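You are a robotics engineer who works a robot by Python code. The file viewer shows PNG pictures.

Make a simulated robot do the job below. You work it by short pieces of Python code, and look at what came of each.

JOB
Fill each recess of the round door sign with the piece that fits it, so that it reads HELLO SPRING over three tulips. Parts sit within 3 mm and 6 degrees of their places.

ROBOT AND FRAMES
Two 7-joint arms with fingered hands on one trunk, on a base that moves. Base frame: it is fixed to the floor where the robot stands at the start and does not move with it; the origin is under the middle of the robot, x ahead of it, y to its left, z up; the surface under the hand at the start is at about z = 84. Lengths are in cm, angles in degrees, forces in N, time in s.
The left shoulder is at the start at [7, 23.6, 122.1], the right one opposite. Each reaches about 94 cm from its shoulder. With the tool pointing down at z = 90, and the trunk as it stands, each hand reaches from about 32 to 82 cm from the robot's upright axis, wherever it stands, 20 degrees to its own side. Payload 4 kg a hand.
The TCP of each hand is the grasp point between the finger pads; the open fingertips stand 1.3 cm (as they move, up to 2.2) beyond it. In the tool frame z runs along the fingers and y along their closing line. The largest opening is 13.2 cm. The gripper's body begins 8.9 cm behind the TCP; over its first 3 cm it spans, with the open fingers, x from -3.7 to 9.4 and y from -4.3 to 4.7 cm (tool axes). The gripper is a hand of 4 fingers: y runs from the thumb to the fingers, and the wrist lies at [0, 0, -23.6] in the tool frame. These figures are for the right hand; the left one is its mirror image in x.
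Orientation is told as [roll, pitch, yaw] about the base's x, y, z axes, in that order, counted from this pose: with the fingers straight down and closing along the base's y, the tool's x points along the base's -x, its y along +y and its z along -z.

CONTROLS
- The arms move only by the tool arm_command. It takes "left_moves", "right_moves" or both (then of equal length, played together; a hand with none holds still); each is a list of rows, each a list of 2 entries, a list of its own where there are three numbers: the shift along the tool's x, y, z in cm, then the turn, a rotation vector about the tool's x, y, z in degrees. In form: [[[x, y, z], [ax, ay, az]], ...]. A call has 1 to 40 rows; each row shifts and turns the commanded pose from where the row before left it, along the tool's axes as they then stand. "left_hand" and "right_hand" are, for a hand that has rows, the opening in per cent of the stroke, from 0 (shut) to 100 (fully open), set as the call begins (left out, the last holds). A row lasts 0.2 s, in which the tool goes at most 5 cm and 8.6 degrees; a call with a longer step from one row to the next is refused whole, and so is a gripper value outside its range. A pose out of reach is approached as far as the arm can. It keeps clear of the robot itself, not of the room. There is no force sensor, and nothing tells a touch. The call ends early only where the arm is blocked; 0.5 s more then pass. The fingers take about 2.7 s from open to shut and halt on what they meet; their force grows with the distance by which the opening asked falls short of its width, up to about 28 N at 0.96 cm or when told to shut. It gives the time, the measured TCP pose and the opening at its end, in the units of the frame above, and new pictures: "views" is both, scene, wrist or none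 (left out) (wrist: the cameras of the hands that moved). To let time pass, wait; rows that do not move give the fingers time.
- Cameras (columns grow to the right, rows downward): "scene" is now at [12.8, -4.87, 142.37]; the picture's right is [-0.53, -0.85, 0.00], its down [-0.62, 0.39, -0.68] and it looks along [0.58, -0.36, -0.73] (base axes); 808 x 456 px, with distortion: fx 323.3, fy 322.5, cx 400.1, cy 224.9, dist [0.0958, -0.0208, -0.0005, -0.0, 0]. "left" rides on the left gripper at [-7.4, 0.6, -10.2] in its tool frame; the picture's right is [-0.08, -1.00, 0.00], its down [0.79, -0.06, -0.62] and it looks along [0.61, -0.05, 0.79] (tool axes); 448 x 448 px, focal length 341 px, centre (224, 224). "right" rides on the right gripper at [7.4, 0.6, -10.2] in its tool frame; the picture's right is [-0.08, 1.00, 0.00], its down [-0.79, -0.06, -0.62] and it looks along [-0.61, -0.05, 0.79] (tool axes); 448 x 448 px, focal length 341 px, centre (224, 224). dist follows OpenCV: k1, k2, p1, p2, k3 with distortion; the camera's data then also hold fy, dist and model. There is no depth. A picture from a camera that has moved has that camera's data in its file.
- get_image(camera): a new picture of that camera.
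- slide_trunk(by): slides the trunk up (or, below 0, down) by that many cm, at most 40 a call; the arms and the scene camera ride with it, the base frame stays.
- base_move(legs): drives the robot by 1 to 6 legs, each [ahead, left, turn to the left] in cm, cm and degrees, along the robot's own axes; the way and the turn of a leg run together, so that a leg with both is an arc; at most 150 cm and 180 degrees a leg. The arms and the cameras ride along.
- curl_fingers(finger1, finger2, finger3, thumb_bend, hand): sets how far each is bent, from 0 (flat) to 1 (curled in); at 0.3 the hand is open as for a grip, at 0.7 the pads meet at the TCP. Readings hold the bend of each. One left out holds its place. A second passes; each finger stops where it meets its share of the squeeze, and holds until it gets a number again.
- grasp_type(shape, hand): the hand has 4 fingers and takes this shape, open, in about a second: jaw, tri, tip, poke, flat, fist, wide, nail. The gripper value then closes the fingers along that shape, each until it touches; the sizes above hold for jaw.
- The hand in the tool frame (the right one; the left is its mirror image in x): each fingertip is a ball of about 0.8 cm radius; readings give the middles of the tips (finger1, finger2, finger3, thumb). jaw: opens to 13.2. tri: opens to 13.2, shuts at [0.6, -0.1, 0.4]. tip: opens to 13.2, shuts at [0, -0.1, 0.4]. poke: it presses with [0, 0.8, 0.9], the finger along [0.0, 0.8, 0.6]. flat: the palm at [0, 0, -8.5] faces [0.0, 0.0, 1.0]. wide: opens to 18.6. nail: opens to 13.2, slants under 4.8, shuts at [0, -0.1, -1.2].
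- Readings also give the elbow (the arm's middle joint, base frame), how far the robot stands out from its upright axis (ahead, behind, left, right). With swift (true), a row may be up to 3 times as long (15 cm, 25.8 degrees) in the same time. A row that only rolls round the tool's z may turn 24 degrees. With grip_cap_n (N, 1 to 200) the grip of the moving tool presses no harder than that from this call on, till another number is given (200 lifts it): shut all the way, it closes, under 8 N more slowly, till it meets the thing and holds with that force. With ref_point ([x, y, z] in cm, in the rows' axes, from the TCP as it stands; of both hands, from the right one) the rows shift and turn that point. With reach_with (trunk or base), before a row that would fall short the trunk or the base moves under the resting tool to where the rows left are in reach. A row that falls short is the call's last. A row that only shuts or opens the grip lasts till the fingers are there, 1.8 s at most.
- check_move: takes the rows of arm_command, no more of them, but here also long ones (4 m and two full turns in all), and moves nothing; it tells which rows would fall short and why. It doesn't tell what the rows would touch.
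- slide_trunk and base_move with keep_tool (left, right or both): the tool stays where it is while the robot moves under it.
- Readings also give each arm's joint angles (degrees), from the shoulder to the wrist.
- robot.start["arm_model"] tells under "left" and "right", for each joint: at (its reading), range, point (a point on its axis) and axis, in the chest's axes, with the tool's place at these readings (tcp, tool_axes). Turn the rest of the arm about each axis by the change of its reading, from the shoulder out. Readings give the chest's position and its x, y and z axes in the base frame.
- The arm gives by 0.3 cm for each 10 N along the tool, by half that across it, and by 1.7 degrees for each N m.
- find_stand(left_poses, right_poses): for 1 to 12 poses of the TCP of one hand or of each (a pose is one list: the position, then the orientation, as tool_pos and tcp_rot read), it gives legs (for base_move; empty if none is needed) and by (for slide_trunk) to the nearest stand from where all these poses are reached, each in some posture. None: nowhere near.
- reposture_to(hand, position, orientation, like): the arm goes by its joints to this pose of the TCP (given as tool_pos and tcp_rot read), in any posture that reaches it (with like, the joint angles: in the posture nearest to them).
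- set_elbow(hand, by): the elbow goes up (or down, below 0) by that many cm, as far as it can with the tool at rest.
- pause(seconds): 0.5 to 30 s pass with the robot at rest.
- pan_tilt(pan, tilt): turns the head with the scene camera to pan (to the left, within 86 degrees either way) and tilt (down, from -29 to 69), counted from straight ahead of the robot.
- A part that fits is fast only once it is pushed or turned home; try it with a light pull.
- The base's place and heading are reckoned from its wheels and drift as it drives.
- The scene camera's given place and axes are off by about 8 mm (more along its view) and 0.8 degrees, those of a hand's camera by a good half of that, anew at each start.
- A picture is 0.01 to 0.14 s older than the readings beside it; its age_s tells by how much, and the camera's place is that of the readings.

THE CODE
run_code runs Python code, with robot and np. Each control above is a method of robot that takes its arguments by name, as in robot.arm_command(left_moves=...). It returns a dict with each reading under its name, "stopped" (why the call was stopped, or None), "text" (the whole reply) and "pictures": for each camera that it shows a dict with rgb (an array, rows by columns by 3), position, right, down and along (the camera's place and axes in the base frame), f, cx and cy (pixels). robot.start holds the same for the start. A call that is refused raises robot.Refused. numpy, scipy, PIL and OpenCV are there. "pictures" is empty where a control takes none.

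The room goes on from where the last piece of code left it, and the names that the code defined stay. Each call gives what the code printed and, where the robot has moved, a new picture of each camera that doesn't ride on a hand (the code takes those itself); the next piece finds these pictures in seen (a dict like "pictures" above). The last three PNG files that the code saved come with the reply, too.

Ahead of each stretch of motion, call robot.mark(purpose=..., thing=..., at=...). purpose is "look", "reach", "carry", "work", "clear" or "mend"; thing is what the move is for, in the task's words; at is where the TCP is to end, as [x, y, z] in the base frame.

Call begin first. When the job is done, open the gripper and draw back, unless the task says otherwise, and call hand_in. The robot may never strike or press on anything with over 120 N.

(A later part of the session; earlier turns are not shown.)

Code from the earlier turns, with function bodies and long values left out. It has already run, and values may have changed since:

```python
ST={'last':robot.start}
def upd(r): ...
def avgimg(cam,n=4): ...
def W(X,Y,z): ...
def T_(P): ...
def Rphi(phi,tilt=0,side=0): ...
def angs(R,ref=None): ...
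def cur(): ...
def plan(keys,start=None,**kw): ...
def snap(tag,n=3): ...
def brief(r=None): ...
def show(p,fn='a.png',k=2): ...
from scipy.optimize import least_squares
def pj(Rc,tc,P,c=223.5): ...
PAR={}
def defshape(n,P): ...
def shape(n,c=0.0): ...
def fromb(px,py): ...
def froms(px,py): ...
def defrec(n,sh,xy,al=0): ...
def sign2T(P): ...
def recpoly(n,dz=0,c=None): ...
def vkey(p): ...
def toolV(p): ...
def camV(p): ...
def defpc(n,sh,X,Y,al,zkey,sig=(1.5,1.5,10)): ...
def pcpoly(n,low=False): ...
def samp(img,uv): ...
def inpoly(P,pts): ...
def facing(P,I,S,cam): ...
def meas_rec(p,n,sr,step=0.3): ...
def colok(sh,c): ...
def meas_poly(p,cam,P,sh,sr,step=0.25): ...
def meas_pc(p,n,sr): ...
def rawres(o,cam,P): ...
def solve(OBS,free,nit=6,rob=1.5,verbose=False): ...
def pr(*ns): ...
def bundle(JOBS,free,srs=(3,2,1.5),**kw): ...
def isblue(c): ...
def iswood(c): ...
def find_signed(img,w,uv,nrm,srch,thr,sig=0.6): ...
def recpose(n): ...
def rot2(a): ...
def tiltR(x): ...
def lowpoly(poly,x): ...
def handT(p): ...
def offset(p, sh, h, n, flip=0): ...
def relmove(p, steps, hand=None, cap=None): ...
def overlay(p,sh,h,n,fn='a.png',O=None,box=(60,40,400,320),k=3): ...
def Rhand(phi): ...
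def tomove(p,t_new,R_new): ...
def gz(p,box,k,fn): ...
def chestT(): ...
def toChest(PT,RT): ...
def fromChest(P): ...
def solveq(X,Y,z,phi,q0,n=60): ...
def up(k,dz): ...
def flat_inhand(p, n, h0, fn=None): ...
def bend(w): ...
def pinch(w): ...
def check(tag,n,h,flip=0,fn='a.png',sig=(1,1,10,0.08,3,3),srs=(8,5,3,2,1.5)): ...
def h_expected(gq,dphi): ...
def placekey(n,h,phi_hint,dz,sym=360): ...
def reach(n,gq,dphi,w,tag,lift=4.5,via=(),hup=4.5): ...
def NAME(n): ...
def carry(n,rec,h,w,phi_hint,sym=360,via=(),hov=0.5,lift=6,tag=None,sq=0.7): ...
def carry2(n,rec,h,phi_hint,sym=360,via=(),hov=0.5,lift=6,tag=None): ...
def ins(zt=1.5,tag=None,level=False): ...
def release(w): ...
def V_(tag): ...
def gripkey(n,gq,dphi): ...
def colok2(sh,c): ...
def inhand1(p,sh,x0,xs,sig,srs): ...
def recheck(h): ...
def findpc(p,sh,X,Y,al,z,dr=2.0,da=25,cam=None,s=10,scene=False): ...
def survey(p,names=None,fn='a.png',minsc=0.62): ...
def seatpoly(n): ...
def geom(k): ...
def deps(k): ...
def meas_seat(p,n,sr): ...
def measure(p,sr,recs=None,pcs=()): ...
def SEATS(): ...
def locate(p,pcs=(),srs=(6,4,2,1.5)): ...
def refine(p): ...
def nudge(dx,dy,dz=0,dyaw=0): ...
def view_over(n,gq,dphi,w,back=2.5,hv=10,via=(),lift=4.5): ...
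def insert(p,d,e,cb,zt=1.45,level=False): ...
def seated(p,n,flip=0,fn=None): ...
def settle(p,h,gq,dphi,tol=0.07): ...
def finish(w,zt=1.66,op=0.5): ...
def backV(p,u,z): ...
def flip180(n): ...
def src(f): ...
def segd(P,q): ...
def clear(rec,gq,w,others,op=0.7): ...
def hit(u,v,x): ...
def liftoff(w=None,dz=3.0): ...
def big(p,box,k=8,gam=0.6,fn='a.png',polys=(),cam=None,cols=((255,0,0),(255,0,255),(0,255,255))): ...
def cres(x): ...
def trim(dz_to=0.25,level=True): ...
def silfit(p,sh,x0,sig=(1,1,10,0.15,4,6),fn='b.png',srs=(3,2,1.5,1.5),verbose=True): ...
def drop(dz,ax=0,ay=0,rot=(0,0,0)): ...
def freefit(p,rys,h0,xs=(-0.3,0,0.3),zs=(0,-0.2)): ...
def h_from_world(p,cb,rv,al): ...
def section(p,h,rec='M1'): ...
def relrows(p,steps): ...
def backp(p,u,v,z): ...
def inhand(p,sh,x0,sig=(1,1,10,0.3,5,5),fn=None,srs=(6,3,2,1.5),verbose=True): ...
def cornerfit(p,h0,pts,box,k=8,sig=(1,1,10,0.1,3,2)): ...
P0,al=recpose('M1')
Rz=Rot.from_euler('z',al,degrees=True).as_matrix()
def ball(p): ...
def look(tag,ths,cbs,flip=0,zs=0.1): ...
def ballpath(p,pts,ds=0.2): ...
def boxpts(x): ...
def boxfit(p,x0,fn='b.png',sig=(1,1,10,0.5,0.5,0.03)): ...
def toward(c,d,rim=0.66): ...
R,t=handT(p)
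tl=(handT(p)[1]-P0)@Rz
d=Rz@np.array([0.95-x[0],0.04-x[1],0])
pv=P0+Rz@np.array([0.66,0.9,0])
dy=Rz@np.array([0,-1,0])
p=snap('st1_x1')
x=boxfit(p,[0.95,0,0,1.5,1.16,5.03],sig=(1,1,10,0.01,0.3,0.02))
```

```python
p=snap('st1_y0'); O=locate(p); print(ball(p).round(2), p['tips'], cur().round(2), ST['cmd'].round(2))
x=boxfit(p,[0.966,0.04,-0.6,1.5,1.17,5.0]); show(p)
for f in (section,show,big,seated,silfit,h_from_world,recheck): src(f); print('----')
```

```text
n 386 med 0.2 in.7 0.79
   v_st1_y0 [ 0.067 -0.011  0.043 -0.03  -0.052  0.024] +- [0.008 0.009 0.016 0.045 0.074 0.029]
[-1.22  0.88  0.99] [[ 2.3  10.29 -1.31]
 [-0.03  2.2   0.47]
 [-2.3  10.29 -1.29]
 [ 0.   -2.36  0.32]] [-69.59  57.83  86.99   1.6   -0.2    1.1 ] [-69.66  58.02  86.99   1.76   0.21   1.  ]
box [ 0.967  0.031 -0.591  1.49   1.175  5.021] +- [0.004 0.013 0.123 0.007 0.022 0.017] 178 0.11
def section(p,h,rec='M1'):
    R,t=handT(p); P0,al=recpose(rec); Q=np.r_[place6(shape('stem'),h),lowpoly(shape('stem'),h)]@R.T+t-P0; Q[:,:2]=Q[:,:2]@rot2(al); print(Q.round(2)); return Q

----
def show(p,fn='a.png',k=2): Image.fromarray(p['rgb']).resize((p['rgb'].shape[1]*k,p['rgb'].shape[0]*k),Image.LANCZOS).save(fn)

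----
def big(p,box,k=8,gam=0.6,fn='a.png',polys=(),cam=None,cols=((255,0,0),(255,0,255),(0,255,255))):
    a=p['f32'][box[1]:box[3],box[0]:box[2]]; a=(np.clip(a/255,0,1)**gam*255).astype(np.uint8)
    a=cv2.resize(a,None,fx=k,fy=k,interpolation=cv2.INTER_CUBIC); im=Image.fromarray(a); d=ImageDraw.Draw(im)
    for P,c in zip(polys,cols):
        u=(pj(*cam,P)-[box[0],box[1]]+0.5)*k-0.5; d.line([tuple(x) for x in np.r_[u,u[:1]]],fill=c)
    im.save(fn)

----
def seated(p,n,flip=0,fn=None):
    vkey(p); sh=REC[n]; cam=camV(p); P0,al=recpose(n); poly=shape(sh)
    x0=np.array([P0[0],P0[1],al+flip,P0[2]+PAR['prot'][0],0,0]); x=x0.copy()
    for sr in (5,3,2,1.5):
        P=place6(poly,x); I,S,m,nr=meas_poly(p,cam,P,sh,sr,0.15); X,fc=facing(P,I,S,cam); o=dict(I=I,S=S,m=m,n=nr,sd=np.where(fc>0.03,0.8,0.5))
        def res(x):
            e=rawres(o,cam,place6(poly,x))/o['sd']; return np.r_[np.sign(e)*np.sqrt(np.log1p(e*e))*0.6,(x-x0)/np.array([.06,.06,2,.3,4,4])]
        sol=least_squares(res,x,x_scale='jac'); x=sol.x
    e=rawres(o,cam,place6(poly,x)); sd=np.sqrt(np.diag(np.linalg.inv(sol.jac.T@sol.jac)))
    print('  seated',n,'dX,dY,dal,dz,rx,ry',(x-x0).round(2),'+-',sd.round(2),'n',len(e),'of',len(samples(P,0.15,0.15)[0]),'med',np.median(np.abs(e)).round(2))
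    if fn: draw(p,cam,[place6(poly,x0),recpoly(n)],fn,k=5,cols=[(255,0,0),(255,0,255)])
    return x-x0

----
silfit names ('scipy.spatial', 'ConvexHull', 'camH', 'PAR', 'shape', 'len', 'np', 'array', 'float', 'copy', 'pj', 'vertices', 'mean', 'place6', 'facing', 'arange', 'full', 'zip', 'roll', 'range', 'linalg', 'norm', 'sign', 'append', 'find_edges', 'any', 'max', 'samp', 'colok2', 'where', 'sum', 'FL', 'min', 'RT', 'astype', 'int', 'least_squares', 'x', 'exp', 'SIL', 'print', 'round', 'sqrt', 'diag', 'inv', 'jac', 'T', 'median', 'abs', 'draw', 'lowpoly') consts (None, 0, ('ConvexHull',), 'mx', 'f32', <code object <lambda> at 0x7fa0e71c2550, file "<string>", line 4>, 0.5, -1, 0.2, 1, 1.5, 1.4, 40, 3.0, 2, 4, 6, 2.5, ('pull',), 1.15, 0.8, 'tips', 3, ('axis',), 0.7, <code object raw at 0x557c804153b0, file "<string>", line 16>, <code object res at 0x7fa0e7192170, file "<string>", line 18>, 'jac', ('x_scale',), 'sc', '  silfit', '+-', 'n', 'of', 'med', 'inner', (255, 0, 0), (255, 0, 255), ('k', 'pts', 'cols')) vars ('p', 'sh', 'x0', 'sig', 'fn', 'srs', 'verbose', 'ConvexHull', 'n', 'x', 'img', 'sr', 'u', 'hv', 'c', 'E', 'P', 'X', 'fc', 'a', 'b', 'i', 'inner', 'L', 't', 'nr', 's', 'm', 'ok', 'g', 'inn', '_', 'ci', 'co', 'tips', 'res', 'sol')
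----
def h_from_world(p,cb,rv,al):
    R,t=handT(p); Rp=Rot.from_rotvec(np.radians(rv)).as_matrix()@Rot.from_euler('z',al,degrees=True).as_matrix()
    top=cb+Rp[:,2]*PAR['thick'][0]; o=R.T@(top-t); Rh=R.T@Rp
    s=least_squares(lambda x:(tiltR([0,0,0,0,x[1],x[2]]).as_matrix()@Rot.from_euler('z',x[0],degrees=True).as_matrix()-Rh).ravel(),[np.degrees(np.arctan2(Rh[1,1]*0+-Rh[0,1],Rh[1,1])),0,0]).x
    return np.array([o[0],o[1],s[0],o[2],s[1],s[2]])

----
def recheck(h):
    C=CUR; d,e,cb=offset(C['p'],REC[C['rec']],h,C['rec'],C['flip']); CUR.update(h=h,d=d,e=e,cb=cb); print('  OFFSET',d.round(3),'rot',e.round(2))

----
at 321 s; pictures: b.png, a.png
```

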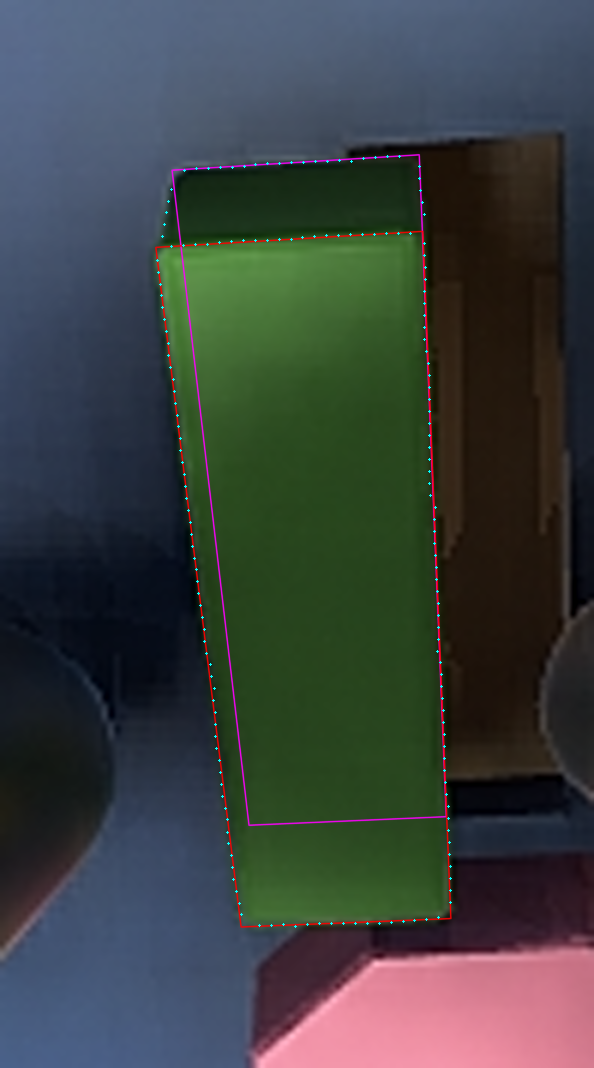

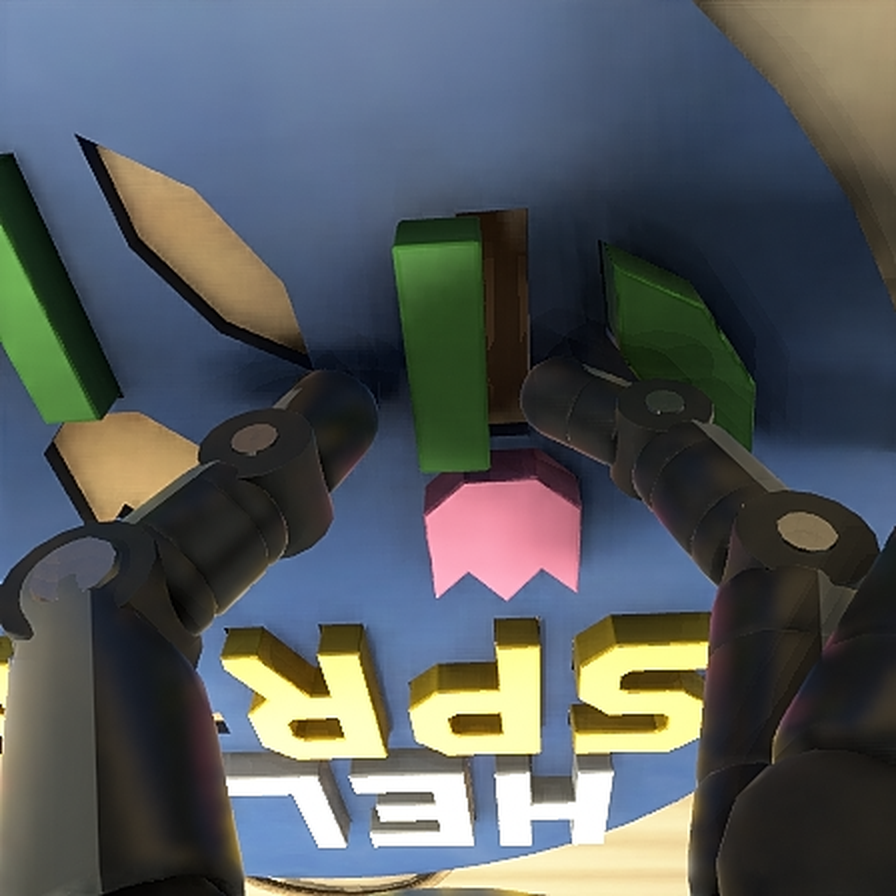

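```python
def arcpt(psi,rho=0.44,b0=9):
    s=np.radians(psi); 
    body=np.array([-rho+0.8*np.radians(psi-b0),1.97]) if psi>=b0 else np.array([-rho-0.8*np.sin(np.radians(b0-psi)),1.17+0.8*np.cos(np.radians(b0-psi))])
    w=np.array([[np.cos(s),-np.sin(s)],[np.sin(s),np.cos(s)]])@body
    return w+[0.66,-0.13]
pts=[(-1.0,1.75),(-0.55,2.15),(0.0,2.25),(0.12,2.1),(0.13,1.85),toward(arcpt(2),0.2),toward(arcpt(10),0.27),toward(arcpt(20),0.28)]
print(np.round(pts,2))
steps=ballpath(p,pts,0.25)
n=len(steps); steps=[(d+Rz@np.array([0,-0.3*min(1,(i+1)/6),0]),r,pv) for i,(d,r,pv) in enumerate(steps)]
robot.mark(purpose='mend',thing='tulip stem',at=W(*(cur()[:3]+steps[-1][0])).tolist())
relmove(p,steps)
p,h=look('st1_y1',[90,75,60],[np.array([0.22,0,0.58]),np.array([0.05,0,0.4])])
```

```text
[[-1.    1.75]
 [-0.55  2.15]
 [ 0.    2.25]
 [ 0.12  2.1 ]
 [ 0.13  1.85]
 [ 0.12  1.62]
 [ 0.01  1.49]
 [-0.14  1.38]]
t 323.4 stop None T [-68.65, 57.68, 87.59, 1.8, -0.3, 0.8] w 11.47 q [84.9, 26.4, -109.6, 90.9, -68.9, -5.1, 103.6] elbowT [-43.0, 63.0, 130.0] tips [-0.04, 2.31, 0.59] [0.03, -2.28, 0.25]
  err [-0.08, -0.08, 0.21, 0.04, -0.51, -0.2]
  n 436 med 0.27 in.7 0.78
   v_st1_y1 [ 0.037 -0.043  0.03   0.05  -0.113 -0.017] +- [0.008 0.008 0.014 0.041 0.065 0.027]
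ball [-0.31  0.57  1.54] tips [-0.04  2.31  0.59] err [-0.08 -0.08  0.21  0.04 -0.51 -0.2 ]
  silfit [-0.55 -0.62  0.61 -1.13  2.45 58.5 ] +- [0.01 0.02 0.35 0.04 0.43 1.66] n 113 of 149 med 0.18 inner 0.16
  OFFSET [0.106 0.011 0.315] rot [ 1.45 57.67  1.05]
[[ 1.01 -2.53  1.48]
 [ 1.64 -2.48  0.49]
 [ 1.68  2.47  0.74]
 [ 1.05  2.42  1.73]
 [-0.23 -2.48  0.69]
 [ 0.4  -2.43 -0.3 ]
 [ 0.43  2.51 -0.05]
 [-0.19  2.47  0.94]]
at 324 s; pictures: scene, b.png, a.png
```

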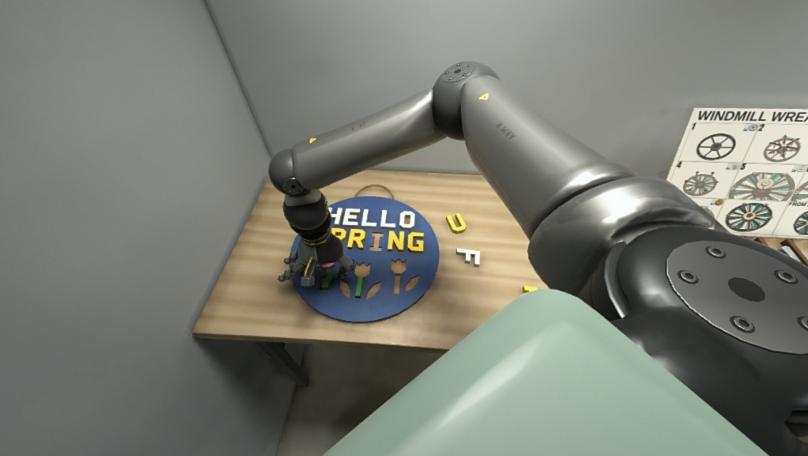

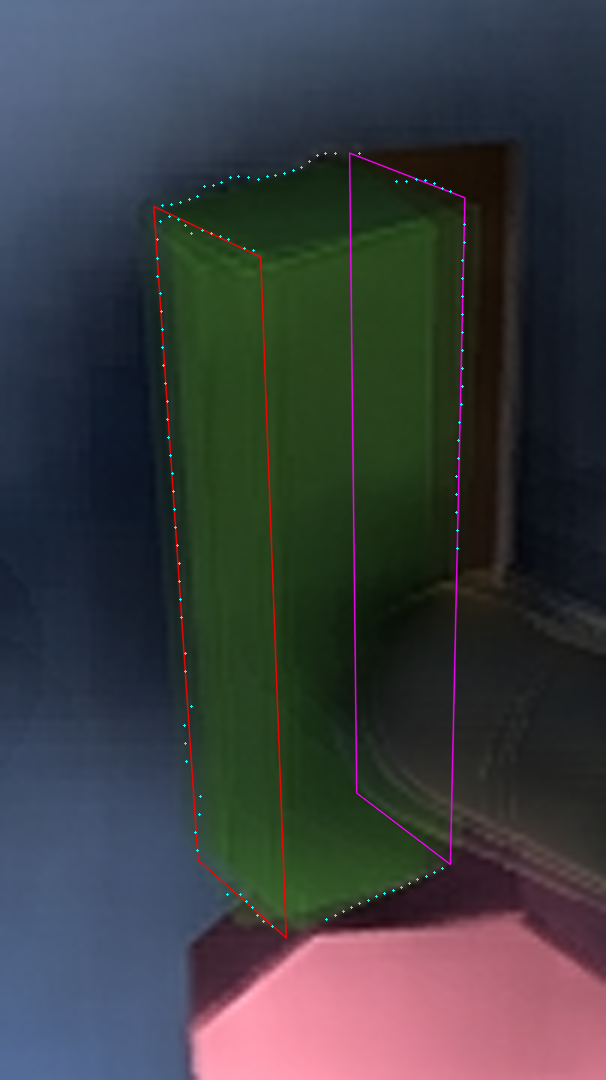

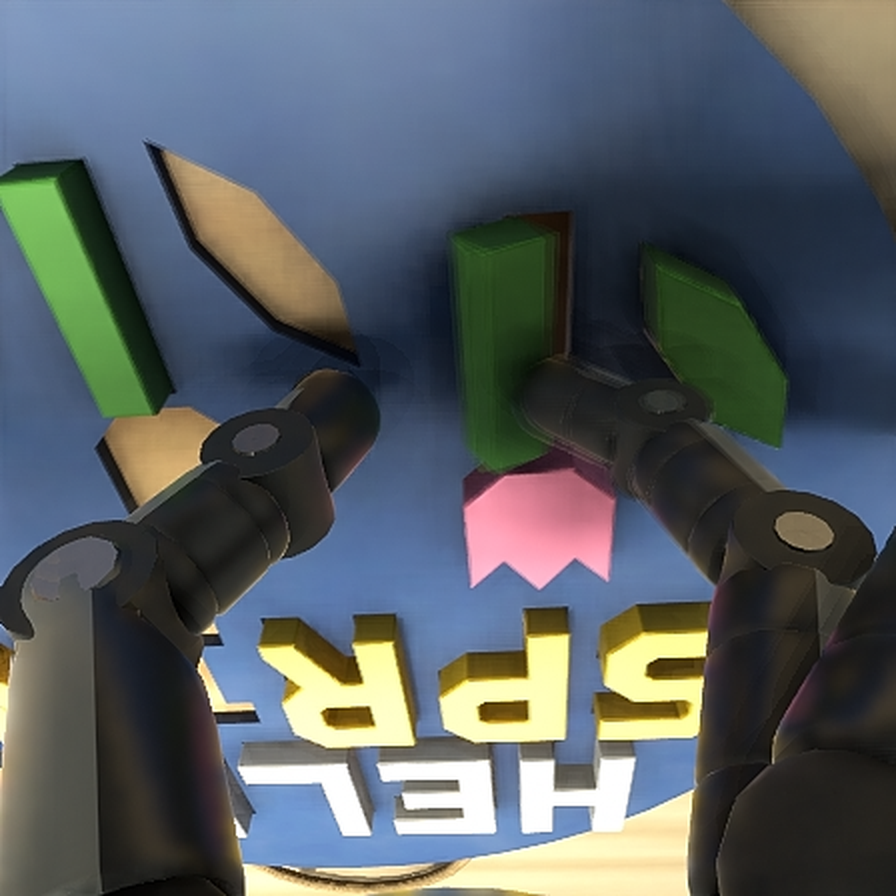

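```python
p,h=look('st1_y2',[90,75,60,45],[np.array([0.22,0,0.58]),np.array([0.05,0,0.4]),np.array([-0.1,0,0.1])])
```

```text
n 453 med 0.24 in.7 0.74
   v_st1_y2 [ 0.061 -0.136 -0.048  0.008 -0.127 -0.042] +- [0.007 0.008 0.014 0.041 0.065 0.027]
ball [-0.23  0.55  1.49] tips [-0.04  2.31  0.59] err [-0.08 -0.08  0.21  0.04 -0.51 -0.2 ]
  silfit [-0.07 -0.62 -0.64 -1.5   0.55 91.29] +- [0.01 0.02 0.8  0.05 0.28 0.91] n 120 of 141 med 0.11 inner None
  OFFSET [ 0.448 -0.05   0.705] rot [-2.23 90.32 -0.01]
[[ 1.92 -2.53  1.29]
 [ 1.91 -2.53  0.12]
 [ 1.91  2.43  0.12]
 [ 1.92  2.43  1.29]
 [ 0.45 -2.53  1.3 ]
 [ 0.44 -2.53  0.13]
 [ 0.44  2.43  0.13]
 [ 0.45  2.43  1.3 ]]
at 324 s; pictures: b.png, a.png
```

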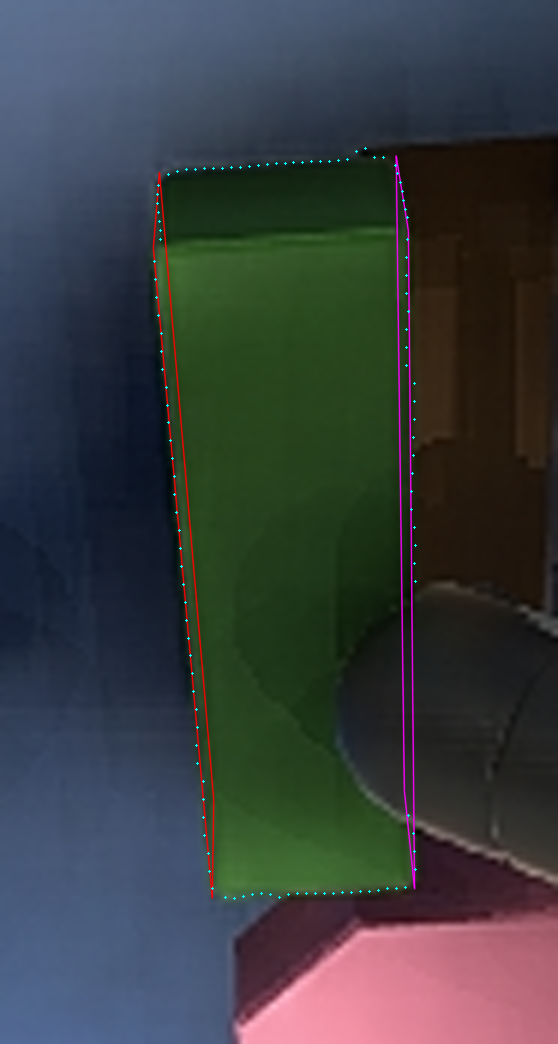

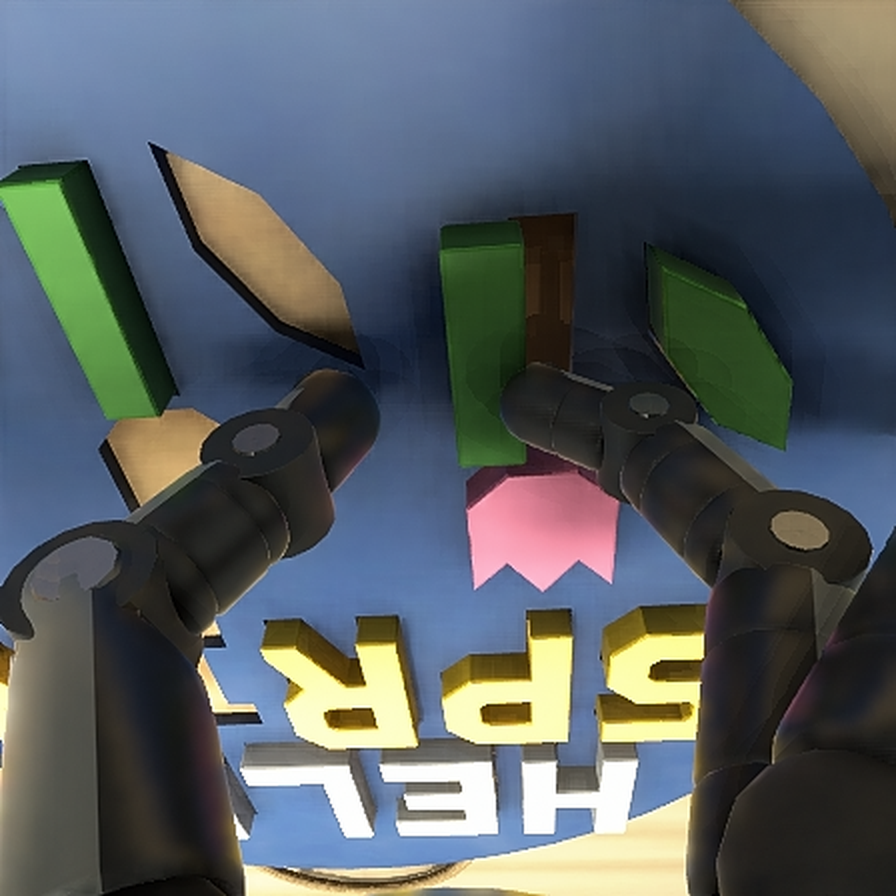

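```python
r=robot.get_image(camera='right'); print([k for k in r.keys()]); print(r['text'][:1500])
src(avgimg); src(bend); print(ST['last']['right_bend'])
```

```text
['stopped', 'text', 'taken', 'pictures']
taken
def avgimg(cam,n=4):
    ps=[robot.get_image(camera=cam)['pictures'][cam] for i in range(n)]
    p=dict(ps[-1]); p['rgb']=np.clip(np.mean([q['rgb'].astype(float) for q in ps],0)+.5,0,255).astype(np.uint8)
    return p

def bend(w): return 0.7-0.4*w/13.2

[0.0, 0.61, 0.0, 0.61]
at 324 s; pictures: none, as the robot has not moved
```

```python
r=upd(robot.pause(seconds=0.5)); brief(r); print(r['right_fingertips'],r['right_bend'])
p=snap('st1_y3'); O=locate(p); print(ball(p).round(2)); x=boxfit(p,[1.18,-0.02,0,1.5,1.17,5.0]); show(p)
```

```text
t 324.6 stop None T [-68.46, 57.61, 87.39, 1.7, -0.1, 1.1] w 11.48 q [84.7, 26.3, -109.7, 90.7, -69.0, -5.1, 103.6] elbowT [-43.0, 63.0, 130.0] tips [0.01, 2.38, 0.66] [0.03, -2.28, 0.25]
[[2.3, 10.29, -1.31], [0.01, 2.38, 0.66], [-2.3, 10.29, -1.29], [0.03, -2.28, 0.25]] [0.0, 0.6, 0.0, 0.61]
  n 449 med 0.23 in.7 0.76
   v_st1_y3 [ 0.024  0.005  0.026  0.031 -0.019 -0.006] +- [0.007 0.008 0.014 0.04  0.065 0.025]
[-0.13  0.59  1.34]
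box [ 1.408  0.031 -0.963  1.494  1.153  5.039] +- [0.004 0.013 0.131 0.007 0.023 0.018] 173 0.13
at 325 s; pictures: scene, b.png, a.png
```

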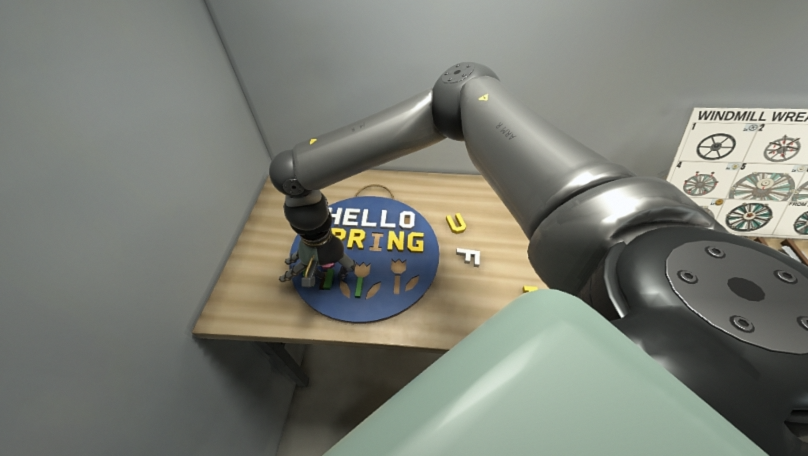

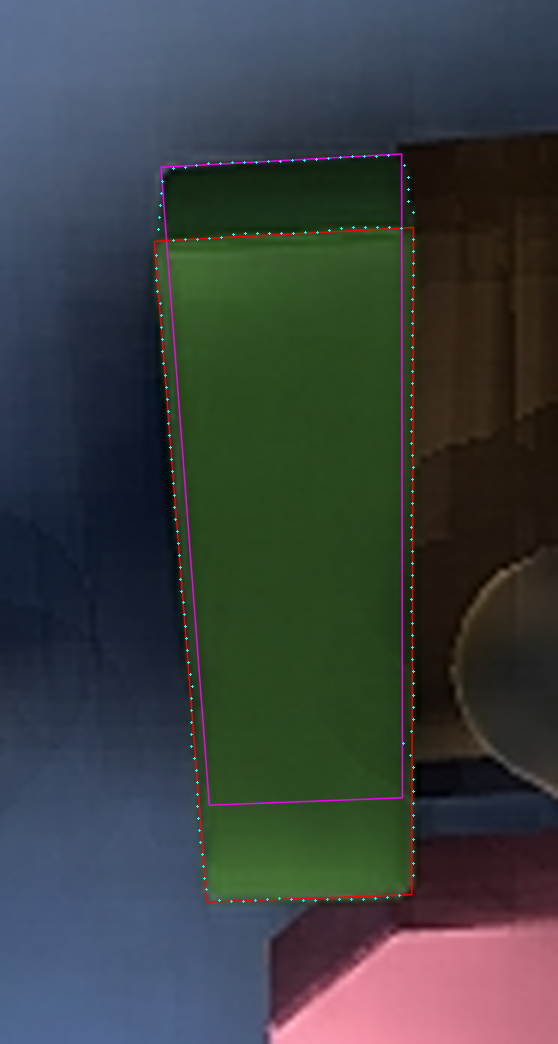

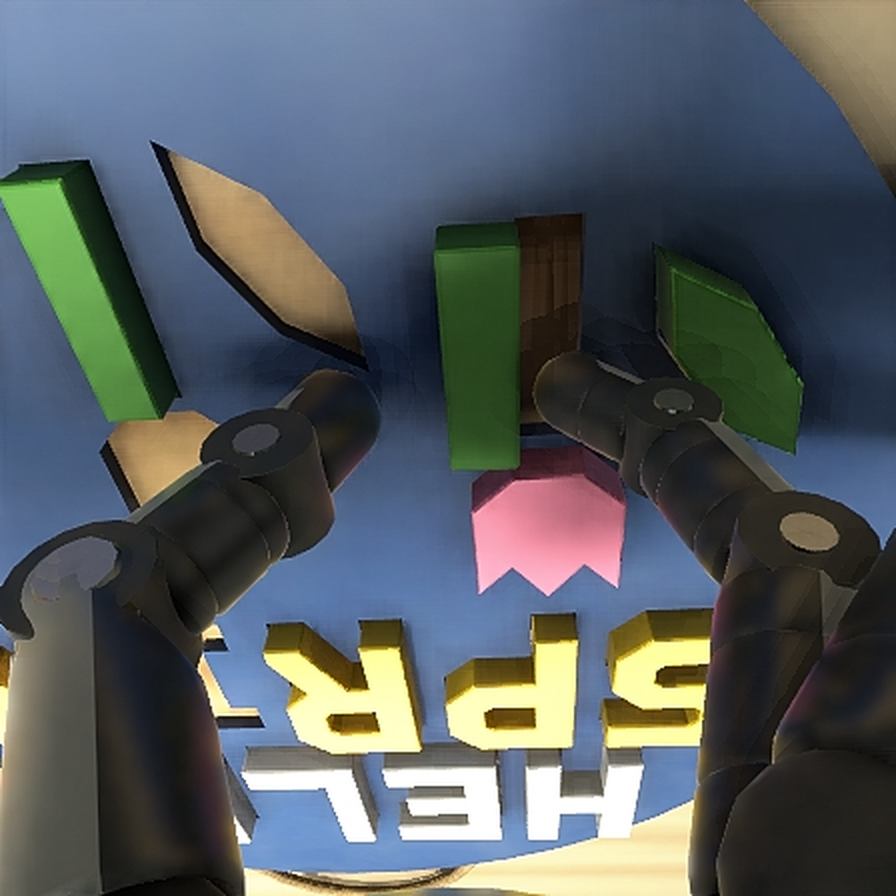

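```python
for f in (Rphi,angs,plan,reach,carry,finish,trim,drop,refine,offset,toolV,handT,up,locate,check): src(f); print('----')
loc=lambda P:((np.array(P)-P0)@Rz)
print('F1',loc(recpoly('F1')).round(2)[:,:2].tolist()); print('T1',loc(recpoly('T1')).round(2)[:,:2].tolist()); print('F2',loc(recpoly('F2')).round(2)[:,:2].tolist()); print('M1',loc(recpoly('M1')).round(2)[:,:2].tolist())
print(PAR); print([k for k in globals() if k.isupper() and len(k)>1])
```

```text
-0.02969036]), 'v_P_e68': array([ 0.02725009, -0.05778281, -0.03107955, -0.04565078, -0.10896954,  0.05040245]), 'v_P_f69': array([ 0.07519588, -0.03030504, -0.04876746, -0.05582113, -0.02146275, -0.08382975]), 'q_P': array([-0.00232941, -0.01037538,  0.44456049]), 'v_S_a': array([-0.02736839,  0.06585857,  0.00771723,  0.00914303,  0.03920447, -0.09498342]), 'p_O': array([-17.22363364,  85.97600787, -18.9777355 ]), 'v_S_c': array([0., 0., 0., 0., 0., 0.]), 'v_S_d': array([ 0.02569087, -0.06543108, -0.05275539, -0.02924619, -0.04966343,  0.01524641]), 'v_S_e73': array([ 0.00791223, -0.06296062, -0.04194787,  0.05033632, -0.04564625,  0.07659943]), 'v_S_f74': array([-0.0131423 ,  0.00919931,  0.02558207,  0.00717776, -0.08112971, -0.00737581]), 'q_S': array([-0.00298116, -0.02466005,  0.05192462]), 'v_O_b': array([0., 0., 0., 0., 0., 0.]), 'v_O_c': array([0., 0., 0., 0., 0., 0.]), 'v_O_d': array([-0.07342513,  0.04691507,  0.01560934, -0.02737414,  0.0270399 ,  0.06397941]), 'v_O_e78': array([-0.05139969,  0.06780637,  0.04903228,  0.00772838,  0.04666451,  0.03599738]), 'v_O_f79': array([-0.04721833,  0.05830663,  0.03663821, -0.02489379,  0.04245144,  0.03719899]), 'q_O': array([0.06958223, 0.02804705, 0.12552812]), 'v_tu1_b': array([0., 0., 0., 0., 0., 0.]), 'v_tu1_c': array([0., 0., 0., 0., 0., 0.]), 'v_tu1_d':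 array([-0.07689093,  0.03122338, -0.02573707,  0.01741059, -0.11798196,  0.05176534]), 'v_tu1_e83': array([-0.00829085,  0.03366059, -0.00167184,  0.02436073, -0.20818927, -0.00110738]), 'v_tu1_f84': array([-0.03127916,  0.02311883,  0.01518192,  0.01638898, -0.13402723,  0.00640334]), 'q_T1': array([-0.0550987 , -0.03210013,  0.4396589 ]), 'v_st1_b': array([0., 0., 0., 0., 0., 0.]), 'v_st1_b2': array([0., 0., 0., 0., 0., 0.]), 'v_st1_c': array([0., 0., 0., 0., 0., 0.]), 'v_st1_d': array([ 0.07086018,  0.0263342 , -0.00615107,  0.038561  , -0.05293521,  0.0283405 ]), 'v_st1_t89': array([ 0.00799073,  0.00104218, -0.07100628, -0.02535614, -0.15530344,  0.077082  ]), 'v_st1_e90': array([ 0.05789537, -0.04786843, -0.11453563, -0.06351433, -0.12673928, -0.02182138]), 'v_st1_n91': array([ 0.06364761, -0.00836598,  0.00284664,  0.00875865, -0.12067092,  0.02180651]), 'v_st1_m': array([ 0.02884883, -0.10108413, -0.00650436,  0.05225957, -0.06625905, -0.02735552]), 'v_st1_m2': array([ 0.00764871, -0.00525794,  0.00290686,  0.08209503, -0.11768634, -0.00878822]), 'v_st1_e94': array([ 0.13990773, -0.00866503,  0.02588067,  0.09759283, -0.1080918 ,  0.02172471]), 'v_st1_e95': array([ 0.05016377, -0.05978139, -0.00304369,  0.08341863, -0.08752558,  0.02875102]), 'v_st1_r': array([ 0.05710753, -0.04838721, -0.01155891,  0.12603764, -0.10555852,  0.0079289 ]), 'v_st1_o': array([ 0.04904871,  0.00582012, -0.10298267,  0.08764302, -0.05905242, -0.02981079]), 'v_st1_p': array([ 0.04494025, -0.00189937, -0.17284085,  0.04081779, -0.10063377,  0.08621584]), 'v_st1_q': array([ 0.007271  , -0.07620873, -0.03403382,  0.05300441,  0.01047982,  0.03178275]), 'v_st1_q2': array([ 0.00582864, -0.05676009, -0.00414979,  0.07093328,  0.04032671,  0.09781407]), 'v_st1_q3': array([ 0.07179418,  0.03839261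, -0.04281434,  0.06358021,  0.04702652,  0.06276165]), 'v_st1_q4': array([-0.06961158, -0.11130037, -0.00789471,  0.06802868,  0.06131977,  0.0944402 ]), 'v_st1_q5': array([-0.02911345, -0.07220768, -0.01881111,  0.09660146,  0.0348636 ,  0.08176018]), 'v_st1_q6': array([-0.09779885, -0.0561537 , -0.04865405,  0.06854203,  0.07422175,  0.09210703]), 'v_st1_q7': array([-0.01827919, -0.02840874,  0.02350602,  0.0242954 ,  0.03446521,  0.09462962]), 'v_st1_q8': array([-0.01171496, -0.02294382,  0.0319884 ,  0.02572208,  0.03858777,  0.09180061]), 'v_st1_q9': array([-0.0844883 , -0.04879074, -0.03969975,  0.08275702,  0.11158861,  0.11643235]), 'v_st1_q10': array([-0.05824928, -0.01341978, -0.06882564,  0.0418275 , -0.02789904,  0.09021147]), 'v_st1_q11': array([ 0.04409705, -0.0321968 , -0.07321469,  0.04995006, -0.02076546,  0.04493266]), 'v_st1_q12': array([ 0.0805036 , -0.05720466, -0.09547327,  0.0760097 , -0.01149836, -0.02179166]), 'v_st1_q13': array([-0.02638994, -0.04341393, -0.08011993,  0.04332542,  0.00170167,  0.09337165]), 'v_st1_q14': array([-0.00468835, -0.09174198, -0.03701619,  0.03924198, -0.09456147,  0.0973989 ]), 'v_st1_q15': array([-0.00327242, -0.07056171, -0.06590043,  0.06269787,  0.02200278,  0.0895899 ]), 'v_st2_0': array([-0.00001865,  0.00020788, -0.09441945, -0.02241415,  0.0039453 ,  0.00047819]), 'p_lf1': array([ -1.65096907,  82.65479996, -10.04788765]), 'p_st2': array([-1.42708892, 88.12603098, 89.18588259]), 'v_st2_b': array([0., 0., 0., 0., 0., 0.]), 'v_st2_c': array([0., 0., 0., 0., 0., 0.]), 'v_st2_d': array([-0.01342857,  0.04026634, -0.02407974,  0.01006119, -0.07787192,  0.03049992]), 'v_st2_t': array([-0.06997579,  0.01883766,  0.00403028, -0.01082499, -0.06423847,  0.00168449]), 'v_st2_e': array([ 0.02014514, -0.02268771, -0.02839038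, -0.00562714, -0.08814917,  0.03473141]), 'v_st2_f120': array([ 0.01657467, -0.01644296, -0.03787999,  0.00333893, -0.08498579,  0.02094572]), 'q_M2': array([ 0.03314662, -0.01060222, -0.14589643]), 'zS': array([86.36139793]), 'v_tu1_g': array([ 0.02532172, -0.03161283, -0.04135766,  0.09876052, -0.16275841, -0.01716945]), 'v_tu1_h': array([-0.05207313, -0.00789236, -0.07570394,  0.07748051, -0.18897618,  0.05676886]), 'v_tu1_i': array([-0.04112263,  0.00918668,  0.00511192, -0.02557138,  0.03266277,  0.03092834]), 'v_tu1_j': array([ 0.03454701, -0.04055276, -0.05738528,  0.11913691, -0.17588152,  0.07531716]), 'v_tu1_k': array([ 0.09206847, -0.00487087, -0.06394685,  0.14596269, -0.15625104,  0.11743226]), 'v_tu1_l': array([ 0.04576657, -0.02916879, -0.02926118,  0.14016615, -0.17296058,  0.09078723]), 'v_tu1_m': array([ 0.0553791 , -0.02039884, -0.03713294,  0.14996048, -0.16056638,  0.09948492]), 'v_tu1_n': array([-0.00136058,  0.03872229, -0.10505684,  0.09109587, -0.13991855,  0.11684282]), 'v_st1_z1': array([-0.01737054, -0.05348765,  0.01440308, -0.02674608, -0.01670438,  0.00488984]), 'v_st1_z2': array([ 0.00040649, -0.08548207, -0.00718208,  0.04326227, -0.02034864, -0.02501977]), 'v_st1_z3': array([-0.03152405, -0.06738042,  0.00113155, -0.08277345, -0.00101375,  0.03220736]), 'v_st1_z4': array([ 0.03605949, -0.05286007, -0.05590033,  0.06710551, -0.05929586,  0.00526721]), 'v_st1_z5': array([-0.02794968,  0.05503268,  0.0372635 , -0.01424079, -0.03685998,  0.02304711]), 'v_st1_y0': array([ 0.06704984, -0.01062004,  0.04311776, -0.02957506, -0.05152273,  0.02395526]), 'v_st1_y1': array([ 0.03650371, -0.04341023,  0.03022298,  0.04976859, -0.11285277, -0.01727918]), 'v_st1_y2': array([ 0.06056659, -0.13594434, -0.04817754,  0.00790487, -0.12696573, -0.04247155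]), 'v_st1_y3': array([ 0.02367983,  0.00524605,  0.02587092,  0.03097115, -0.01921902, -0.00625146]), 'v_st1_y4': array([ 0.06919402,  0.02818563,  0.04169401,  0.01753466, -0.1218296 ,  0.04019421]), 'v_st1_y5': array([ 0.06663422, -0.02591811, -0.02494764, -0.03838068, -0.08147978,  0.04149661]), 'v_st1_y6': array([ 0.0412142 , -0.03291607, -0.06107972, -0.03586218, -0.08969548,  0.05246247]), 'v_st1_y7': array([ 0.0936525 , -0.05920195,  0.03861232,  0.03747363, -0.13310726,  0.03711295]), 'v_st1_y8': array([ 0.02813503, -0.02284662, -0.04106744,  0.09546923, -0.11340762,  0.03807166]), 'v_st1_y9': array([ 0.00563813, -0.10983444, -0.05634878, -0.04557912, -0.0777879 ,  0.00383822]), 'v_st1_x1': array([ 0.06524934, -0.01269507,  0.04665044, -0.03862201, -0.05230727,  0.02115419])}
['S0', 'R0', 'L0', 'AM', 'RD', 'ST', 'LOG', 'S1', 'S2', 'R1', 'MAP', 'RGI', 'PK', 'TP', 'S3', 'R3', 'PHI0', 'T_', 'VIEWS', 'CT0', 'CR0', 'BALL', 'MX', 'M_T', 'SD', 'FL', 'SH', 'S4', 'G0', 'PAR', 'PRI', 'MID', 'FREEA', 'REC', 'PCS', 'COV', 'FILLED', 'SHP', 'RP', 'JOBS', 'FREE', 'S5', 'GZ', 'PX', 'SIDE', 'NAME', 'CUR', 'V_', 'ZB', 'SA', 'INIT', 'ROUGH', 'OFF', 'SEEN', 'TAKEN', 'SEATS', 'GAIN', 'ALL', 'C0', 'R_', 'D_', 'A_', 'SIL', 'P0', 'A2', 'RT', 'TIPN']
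at 325 s; pictures: none, as the robot has not moved
```

```python
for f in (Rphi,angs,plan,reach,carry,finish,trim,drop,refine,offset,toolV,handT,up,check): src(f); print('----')
print('F1',loc(recpoly('F1')).round(2)[:,:2].tolist()); print('T1',loc(recpoly('T1')).round(2)[:,:2].tolist()); print('F2',loc(recpoly('F2')).round(2)[:,:2].tolist()); print('M1',loc(recpoly('M1')).round(2)[:,:2].tolist())
print({k:np.round(v,3).tolist() for k,v in PAR.items() if not k.startswith(('v_','p_','q_','s_')) and np.size(v)<8})
```

```text
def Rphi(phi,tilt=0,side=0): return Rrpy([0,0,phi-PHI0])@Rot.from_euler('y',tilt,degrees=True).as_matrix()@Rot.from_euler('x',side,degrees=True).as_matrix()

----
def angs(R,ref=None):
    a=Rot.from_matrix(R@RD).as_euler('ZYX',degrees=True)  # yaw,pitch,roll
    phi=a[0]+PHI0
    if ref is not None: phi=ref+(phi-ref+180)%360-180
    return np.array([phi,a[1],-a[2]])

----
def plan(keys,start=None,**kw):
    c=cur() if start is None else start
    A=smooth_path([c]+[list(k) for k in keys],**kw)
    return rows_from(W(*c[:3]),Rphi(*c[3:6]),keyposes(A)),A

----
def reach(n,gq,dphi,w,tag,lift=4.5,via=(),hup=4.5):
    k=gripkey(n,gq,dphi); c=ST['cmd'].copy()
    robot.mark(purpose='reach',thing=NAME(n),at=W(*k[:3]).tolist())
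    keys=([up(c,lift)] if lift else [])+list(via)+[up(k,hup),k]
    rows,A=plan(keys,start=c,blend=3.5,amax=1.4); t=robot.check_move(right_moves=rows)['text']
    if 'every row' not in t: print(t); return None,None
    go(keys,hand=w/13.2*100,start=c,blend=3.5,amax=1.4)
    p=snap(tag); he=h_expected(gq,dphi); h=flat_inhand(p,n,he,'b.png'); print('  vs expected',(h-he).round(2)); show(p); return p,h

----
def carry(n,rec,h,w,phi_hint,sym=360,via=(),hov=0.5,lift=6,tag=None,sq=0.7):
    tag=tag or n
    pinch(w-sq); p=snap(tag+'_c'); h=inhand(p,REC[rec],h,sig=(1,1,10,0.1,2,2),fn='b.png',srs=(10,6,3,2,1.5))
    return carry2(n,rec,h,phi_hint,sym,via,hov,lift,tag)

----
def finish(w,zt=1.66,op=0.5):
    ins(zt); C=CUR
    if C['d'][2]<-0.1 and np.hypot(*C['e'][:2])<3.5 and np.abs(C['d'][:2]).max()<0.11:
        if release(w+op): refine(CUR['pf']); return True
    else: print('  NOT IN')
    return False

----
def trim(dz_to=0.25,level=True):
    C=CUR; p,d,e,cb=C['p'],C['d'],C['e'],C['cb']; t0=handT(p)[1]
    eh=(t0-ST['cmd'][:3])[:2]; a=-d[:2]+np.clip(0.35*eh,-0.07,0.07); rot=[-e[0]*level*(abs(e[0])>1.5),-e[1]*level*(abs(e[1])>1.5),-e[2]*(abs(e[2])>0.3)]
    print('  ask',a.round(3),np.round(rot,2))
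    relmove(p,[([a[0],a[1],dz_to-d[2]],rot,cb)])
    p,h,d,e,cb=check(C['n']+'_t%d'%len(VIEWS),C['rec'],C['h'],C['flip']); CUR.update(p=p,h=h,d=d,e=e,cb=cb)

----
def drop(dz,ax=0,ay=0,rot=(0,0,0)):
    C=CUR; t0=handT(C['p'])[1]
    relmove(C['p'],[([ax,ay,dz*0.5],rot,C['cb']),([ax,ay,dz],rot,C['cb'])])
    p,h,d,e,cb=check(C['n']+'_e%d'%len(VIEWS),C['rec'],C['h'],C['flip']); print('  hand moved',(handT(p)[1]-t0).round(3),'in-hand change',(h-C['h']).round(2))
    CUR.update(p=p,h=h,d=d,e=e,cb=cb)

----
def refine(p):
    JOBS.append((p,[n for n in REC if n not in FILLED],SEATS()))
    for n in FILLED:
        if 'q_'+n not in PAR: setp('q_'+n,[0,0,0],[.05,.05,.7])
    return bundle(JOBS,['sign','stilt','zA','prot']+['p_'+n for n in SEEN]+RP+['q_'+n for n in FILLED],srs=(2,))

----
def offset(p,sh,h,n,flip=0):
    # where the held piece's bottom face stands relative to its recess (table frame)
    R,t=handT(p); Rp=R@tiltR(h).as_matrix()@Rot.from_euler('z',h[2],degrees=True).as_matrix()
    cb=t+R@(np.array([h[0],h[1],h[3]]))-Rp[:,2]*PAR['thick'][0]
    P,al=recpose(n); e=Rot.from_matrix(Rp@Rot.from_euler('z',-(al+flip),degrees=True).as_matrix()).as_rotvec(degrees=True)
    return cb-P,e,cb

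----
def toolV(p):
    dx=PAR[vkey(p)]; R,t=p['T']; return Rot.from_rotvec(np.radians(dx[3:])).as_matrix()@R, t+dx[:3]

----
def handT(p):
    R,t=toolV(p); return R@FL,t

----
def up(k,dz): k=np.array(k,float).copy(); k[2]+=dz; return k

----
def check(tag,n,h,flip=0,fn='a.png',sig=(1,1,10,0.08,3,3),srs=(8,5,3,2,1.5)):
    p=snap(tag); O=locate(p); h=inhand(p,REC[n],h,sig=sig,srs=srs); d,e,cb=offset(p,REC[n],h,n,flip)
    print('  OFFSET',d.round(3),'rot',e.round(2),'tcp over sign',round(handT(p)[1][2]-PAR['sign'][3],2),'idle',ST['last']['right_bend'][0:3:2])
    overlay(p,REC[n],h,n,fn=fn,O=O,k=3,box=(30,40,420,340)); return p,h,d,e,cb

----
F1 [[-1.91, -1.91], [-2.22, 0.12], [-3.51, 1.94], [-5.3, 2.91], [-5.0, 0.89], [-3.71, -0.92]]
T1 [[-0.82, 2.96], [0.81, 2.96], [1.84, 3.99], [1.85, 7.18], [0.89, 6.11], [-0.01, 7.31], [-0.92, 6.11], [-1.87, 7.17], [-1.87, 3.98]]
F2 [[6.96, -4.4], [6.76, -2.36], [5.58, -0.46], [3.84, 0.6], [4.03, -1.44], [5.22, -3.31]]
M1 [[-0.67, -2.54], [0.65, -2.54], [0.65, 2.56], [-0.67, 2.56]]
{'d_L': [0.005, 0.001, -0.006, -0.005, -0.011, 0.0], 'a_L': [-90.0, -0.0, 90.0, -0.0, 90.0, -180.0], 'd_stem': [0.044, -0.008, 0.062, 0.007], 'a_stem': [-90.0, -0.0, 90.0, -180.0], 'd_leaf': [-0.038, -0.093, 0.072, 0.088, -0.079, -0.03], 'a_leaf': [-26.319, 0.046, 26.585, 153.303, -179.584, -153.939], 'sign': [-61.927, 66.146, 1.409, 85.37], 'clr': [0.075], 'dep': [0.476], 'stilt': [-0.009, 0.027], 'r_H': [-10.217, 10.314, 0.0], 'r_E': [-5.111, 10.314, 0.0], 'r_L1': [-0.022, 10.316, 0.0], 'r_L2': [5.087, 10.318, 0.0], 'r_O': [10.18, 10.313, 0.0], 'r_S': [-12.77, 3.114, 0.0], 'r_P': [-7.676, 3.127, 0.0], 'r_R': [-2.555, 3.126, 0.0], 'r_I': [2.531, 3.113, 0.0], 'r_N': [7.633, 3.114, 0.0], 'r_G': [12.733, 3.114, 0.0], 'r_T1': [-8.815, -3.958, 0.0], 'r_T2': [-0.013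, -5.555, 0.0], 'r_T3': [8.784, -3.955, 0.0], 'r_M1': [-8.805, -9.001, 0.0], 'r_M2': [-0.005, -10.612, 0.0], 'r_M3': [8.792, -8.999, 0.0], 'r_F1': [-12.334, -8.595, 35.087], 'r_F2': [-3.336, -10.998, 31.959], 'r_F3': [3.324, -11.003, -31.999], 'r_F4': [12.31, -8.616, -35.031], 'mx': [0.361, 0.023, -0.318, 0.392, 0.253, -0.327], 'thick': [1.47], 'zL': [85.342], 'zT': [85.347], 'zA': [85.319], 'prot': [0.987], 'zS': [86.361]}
at 325 s; pictures: none, as the robot has not moved
```

```python
cam=camV(p); print(type(cam),[np.shape(c) for c in cam]); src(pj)
def bp(cam,uv,z):
    f=lambda x:(pj(*cam,np.array([[x[0],x[1],z]]))[0]-uv)
    return np.r_[least_squares(f,P0[:2]).x,z]
for uv in [(375,1),(397,25),(417,48),(433,73),(446,96)]:
    q=bp(cam,np.array(uv,float),85.37); print(loc(q).round(2),np.hypot(*(q[:2]-PAR['sign'][:2])).round(2))
print(Rz.round(3),al,P0)
def TR(phi,tilt,side): 
    # tool axes in table frame
    R=Rphi(phi,tilt,side); return np.array([T_(W(0,0,0)+R[:,i])-T_(W(0,0,0)) for i in range(3)]).T
for a in [(0,0,-2.5),(92,35,0)]: print(a,TR(*a).round(3).T.tolist())
G=lambda X,Y,z:(P0+Rz@np.array([X,Y,z]))
keys=[[*G(0.3,-4.3,4.5),2,0,0],[*G(0.5,-4.3,4.5),92,-35,0],[*G(0.5,-4.3,1.5),92,-35,0],[*G(0.5,-4.3,3.5),92,0,0],[*G(0,-4.3,1.7),92,35,0],[*G(0,-4.3,5),92,30,0],[*G(0,-3,4.5),182,0,0]]
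rows,A=plan(keys,start=ST['cmd']); print(len(rows)); 
print(robot.check_move(right_moves=rows[:40])['text'])
print({k:v['range'] for k,v in enumerate(robot.start['arm_model']['right']['joints'])} if 'joints' in robot.start['arm_model']['right'] else robot.start['arm_model']['right'].keys())
```

```text
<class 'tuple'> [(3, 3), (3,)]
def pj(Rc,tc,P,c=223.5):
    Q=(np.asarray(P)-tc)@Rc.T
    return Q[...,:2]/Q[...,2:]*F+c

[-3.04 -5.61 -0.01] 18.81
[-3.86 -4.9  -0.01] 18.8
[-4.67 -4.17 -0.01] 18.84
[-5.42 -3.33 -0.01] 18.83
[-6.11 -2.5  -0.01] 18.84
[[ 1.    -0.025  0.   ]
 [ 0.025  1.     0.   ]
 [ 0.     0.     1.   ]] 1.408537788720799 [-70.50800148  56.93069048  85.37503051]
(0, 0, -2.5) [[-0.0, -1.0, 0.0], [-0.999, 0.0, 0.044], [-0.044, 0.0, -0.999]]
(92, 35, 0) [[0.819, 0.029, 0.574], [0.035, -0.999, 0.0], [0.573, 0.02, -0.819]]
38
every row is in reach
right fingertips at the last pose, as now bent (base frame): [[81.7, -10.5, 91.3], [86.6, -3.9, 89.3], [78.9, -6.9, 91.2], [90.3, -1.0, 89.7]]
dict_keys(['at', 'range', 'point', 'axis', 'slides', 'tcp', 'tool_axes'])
at 325 s; pictures: scene
```

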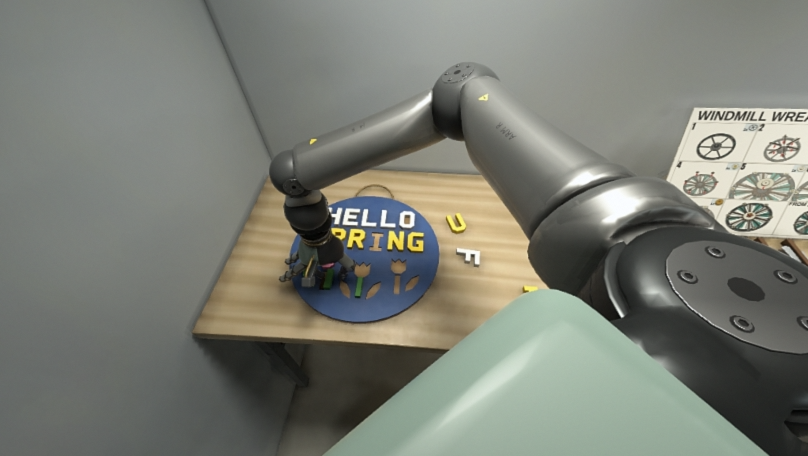

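```python
t=handT(p)[1]; tl=loc(t); print(tl.round(2))
d=Rz@np.array([1.41-tl[0],0.2-tl[1],1.66-tl[2]])
robot.mark(purpose='mend',thing='tulip stem',at=W(*(t+d)).tolist())
relmove(p,[(d*[0.6,0.5,0.3],[0,1.8,0],None),(d,[0,3.6,0],None)])
pinch(0.95)
p=snap('st1_w1'); O=locate(p); print('tcp',loc(handT(p)[1]).round(2)); x=boxfit(p,[1.41,0.03,-1,1.5,1.17,5.0]); show(p)
```

```text
[2.06 0.6  2.05]
t 325.4 stop None T [-69.12, 57.18, 87.03, 1.7, 0.1, -2.4] w 11.48 q [83.7, 28.2, -109.1, 92.9, -65.8, -7.3, 103.3] elbowT [-42.0, 63.0, 129.0] tips [-0.02, 2.23, 0.46] [0.03, -2.28, 0.25]
  err [0.08, -0.16, 0.04, -0.05, -0.01, 0.19]
pinch t 326.7 [0.0, 0.66, 0.0, 0.68] gap 1.14 [0.05 1.47 0.59] [-0.03 -1.43  0.44]
  n 393 med 0.26 in.7 0.72
   v_st1_w1 [-0.021 -0.07  -0.018  0.018 -0.061 -0.002] +- [0.007 0.009 0.014 0.042 0.071 0.028]
tcp [1.43 0.17 1.78]
box [ 1.327  0.052 -0.647  1.501  1.137  5.049] +- [0.004 0.014 0.136 0.008 0.024 0.019] 151 0.18
at 327 s; pictures: scene, b.png, a.png
```

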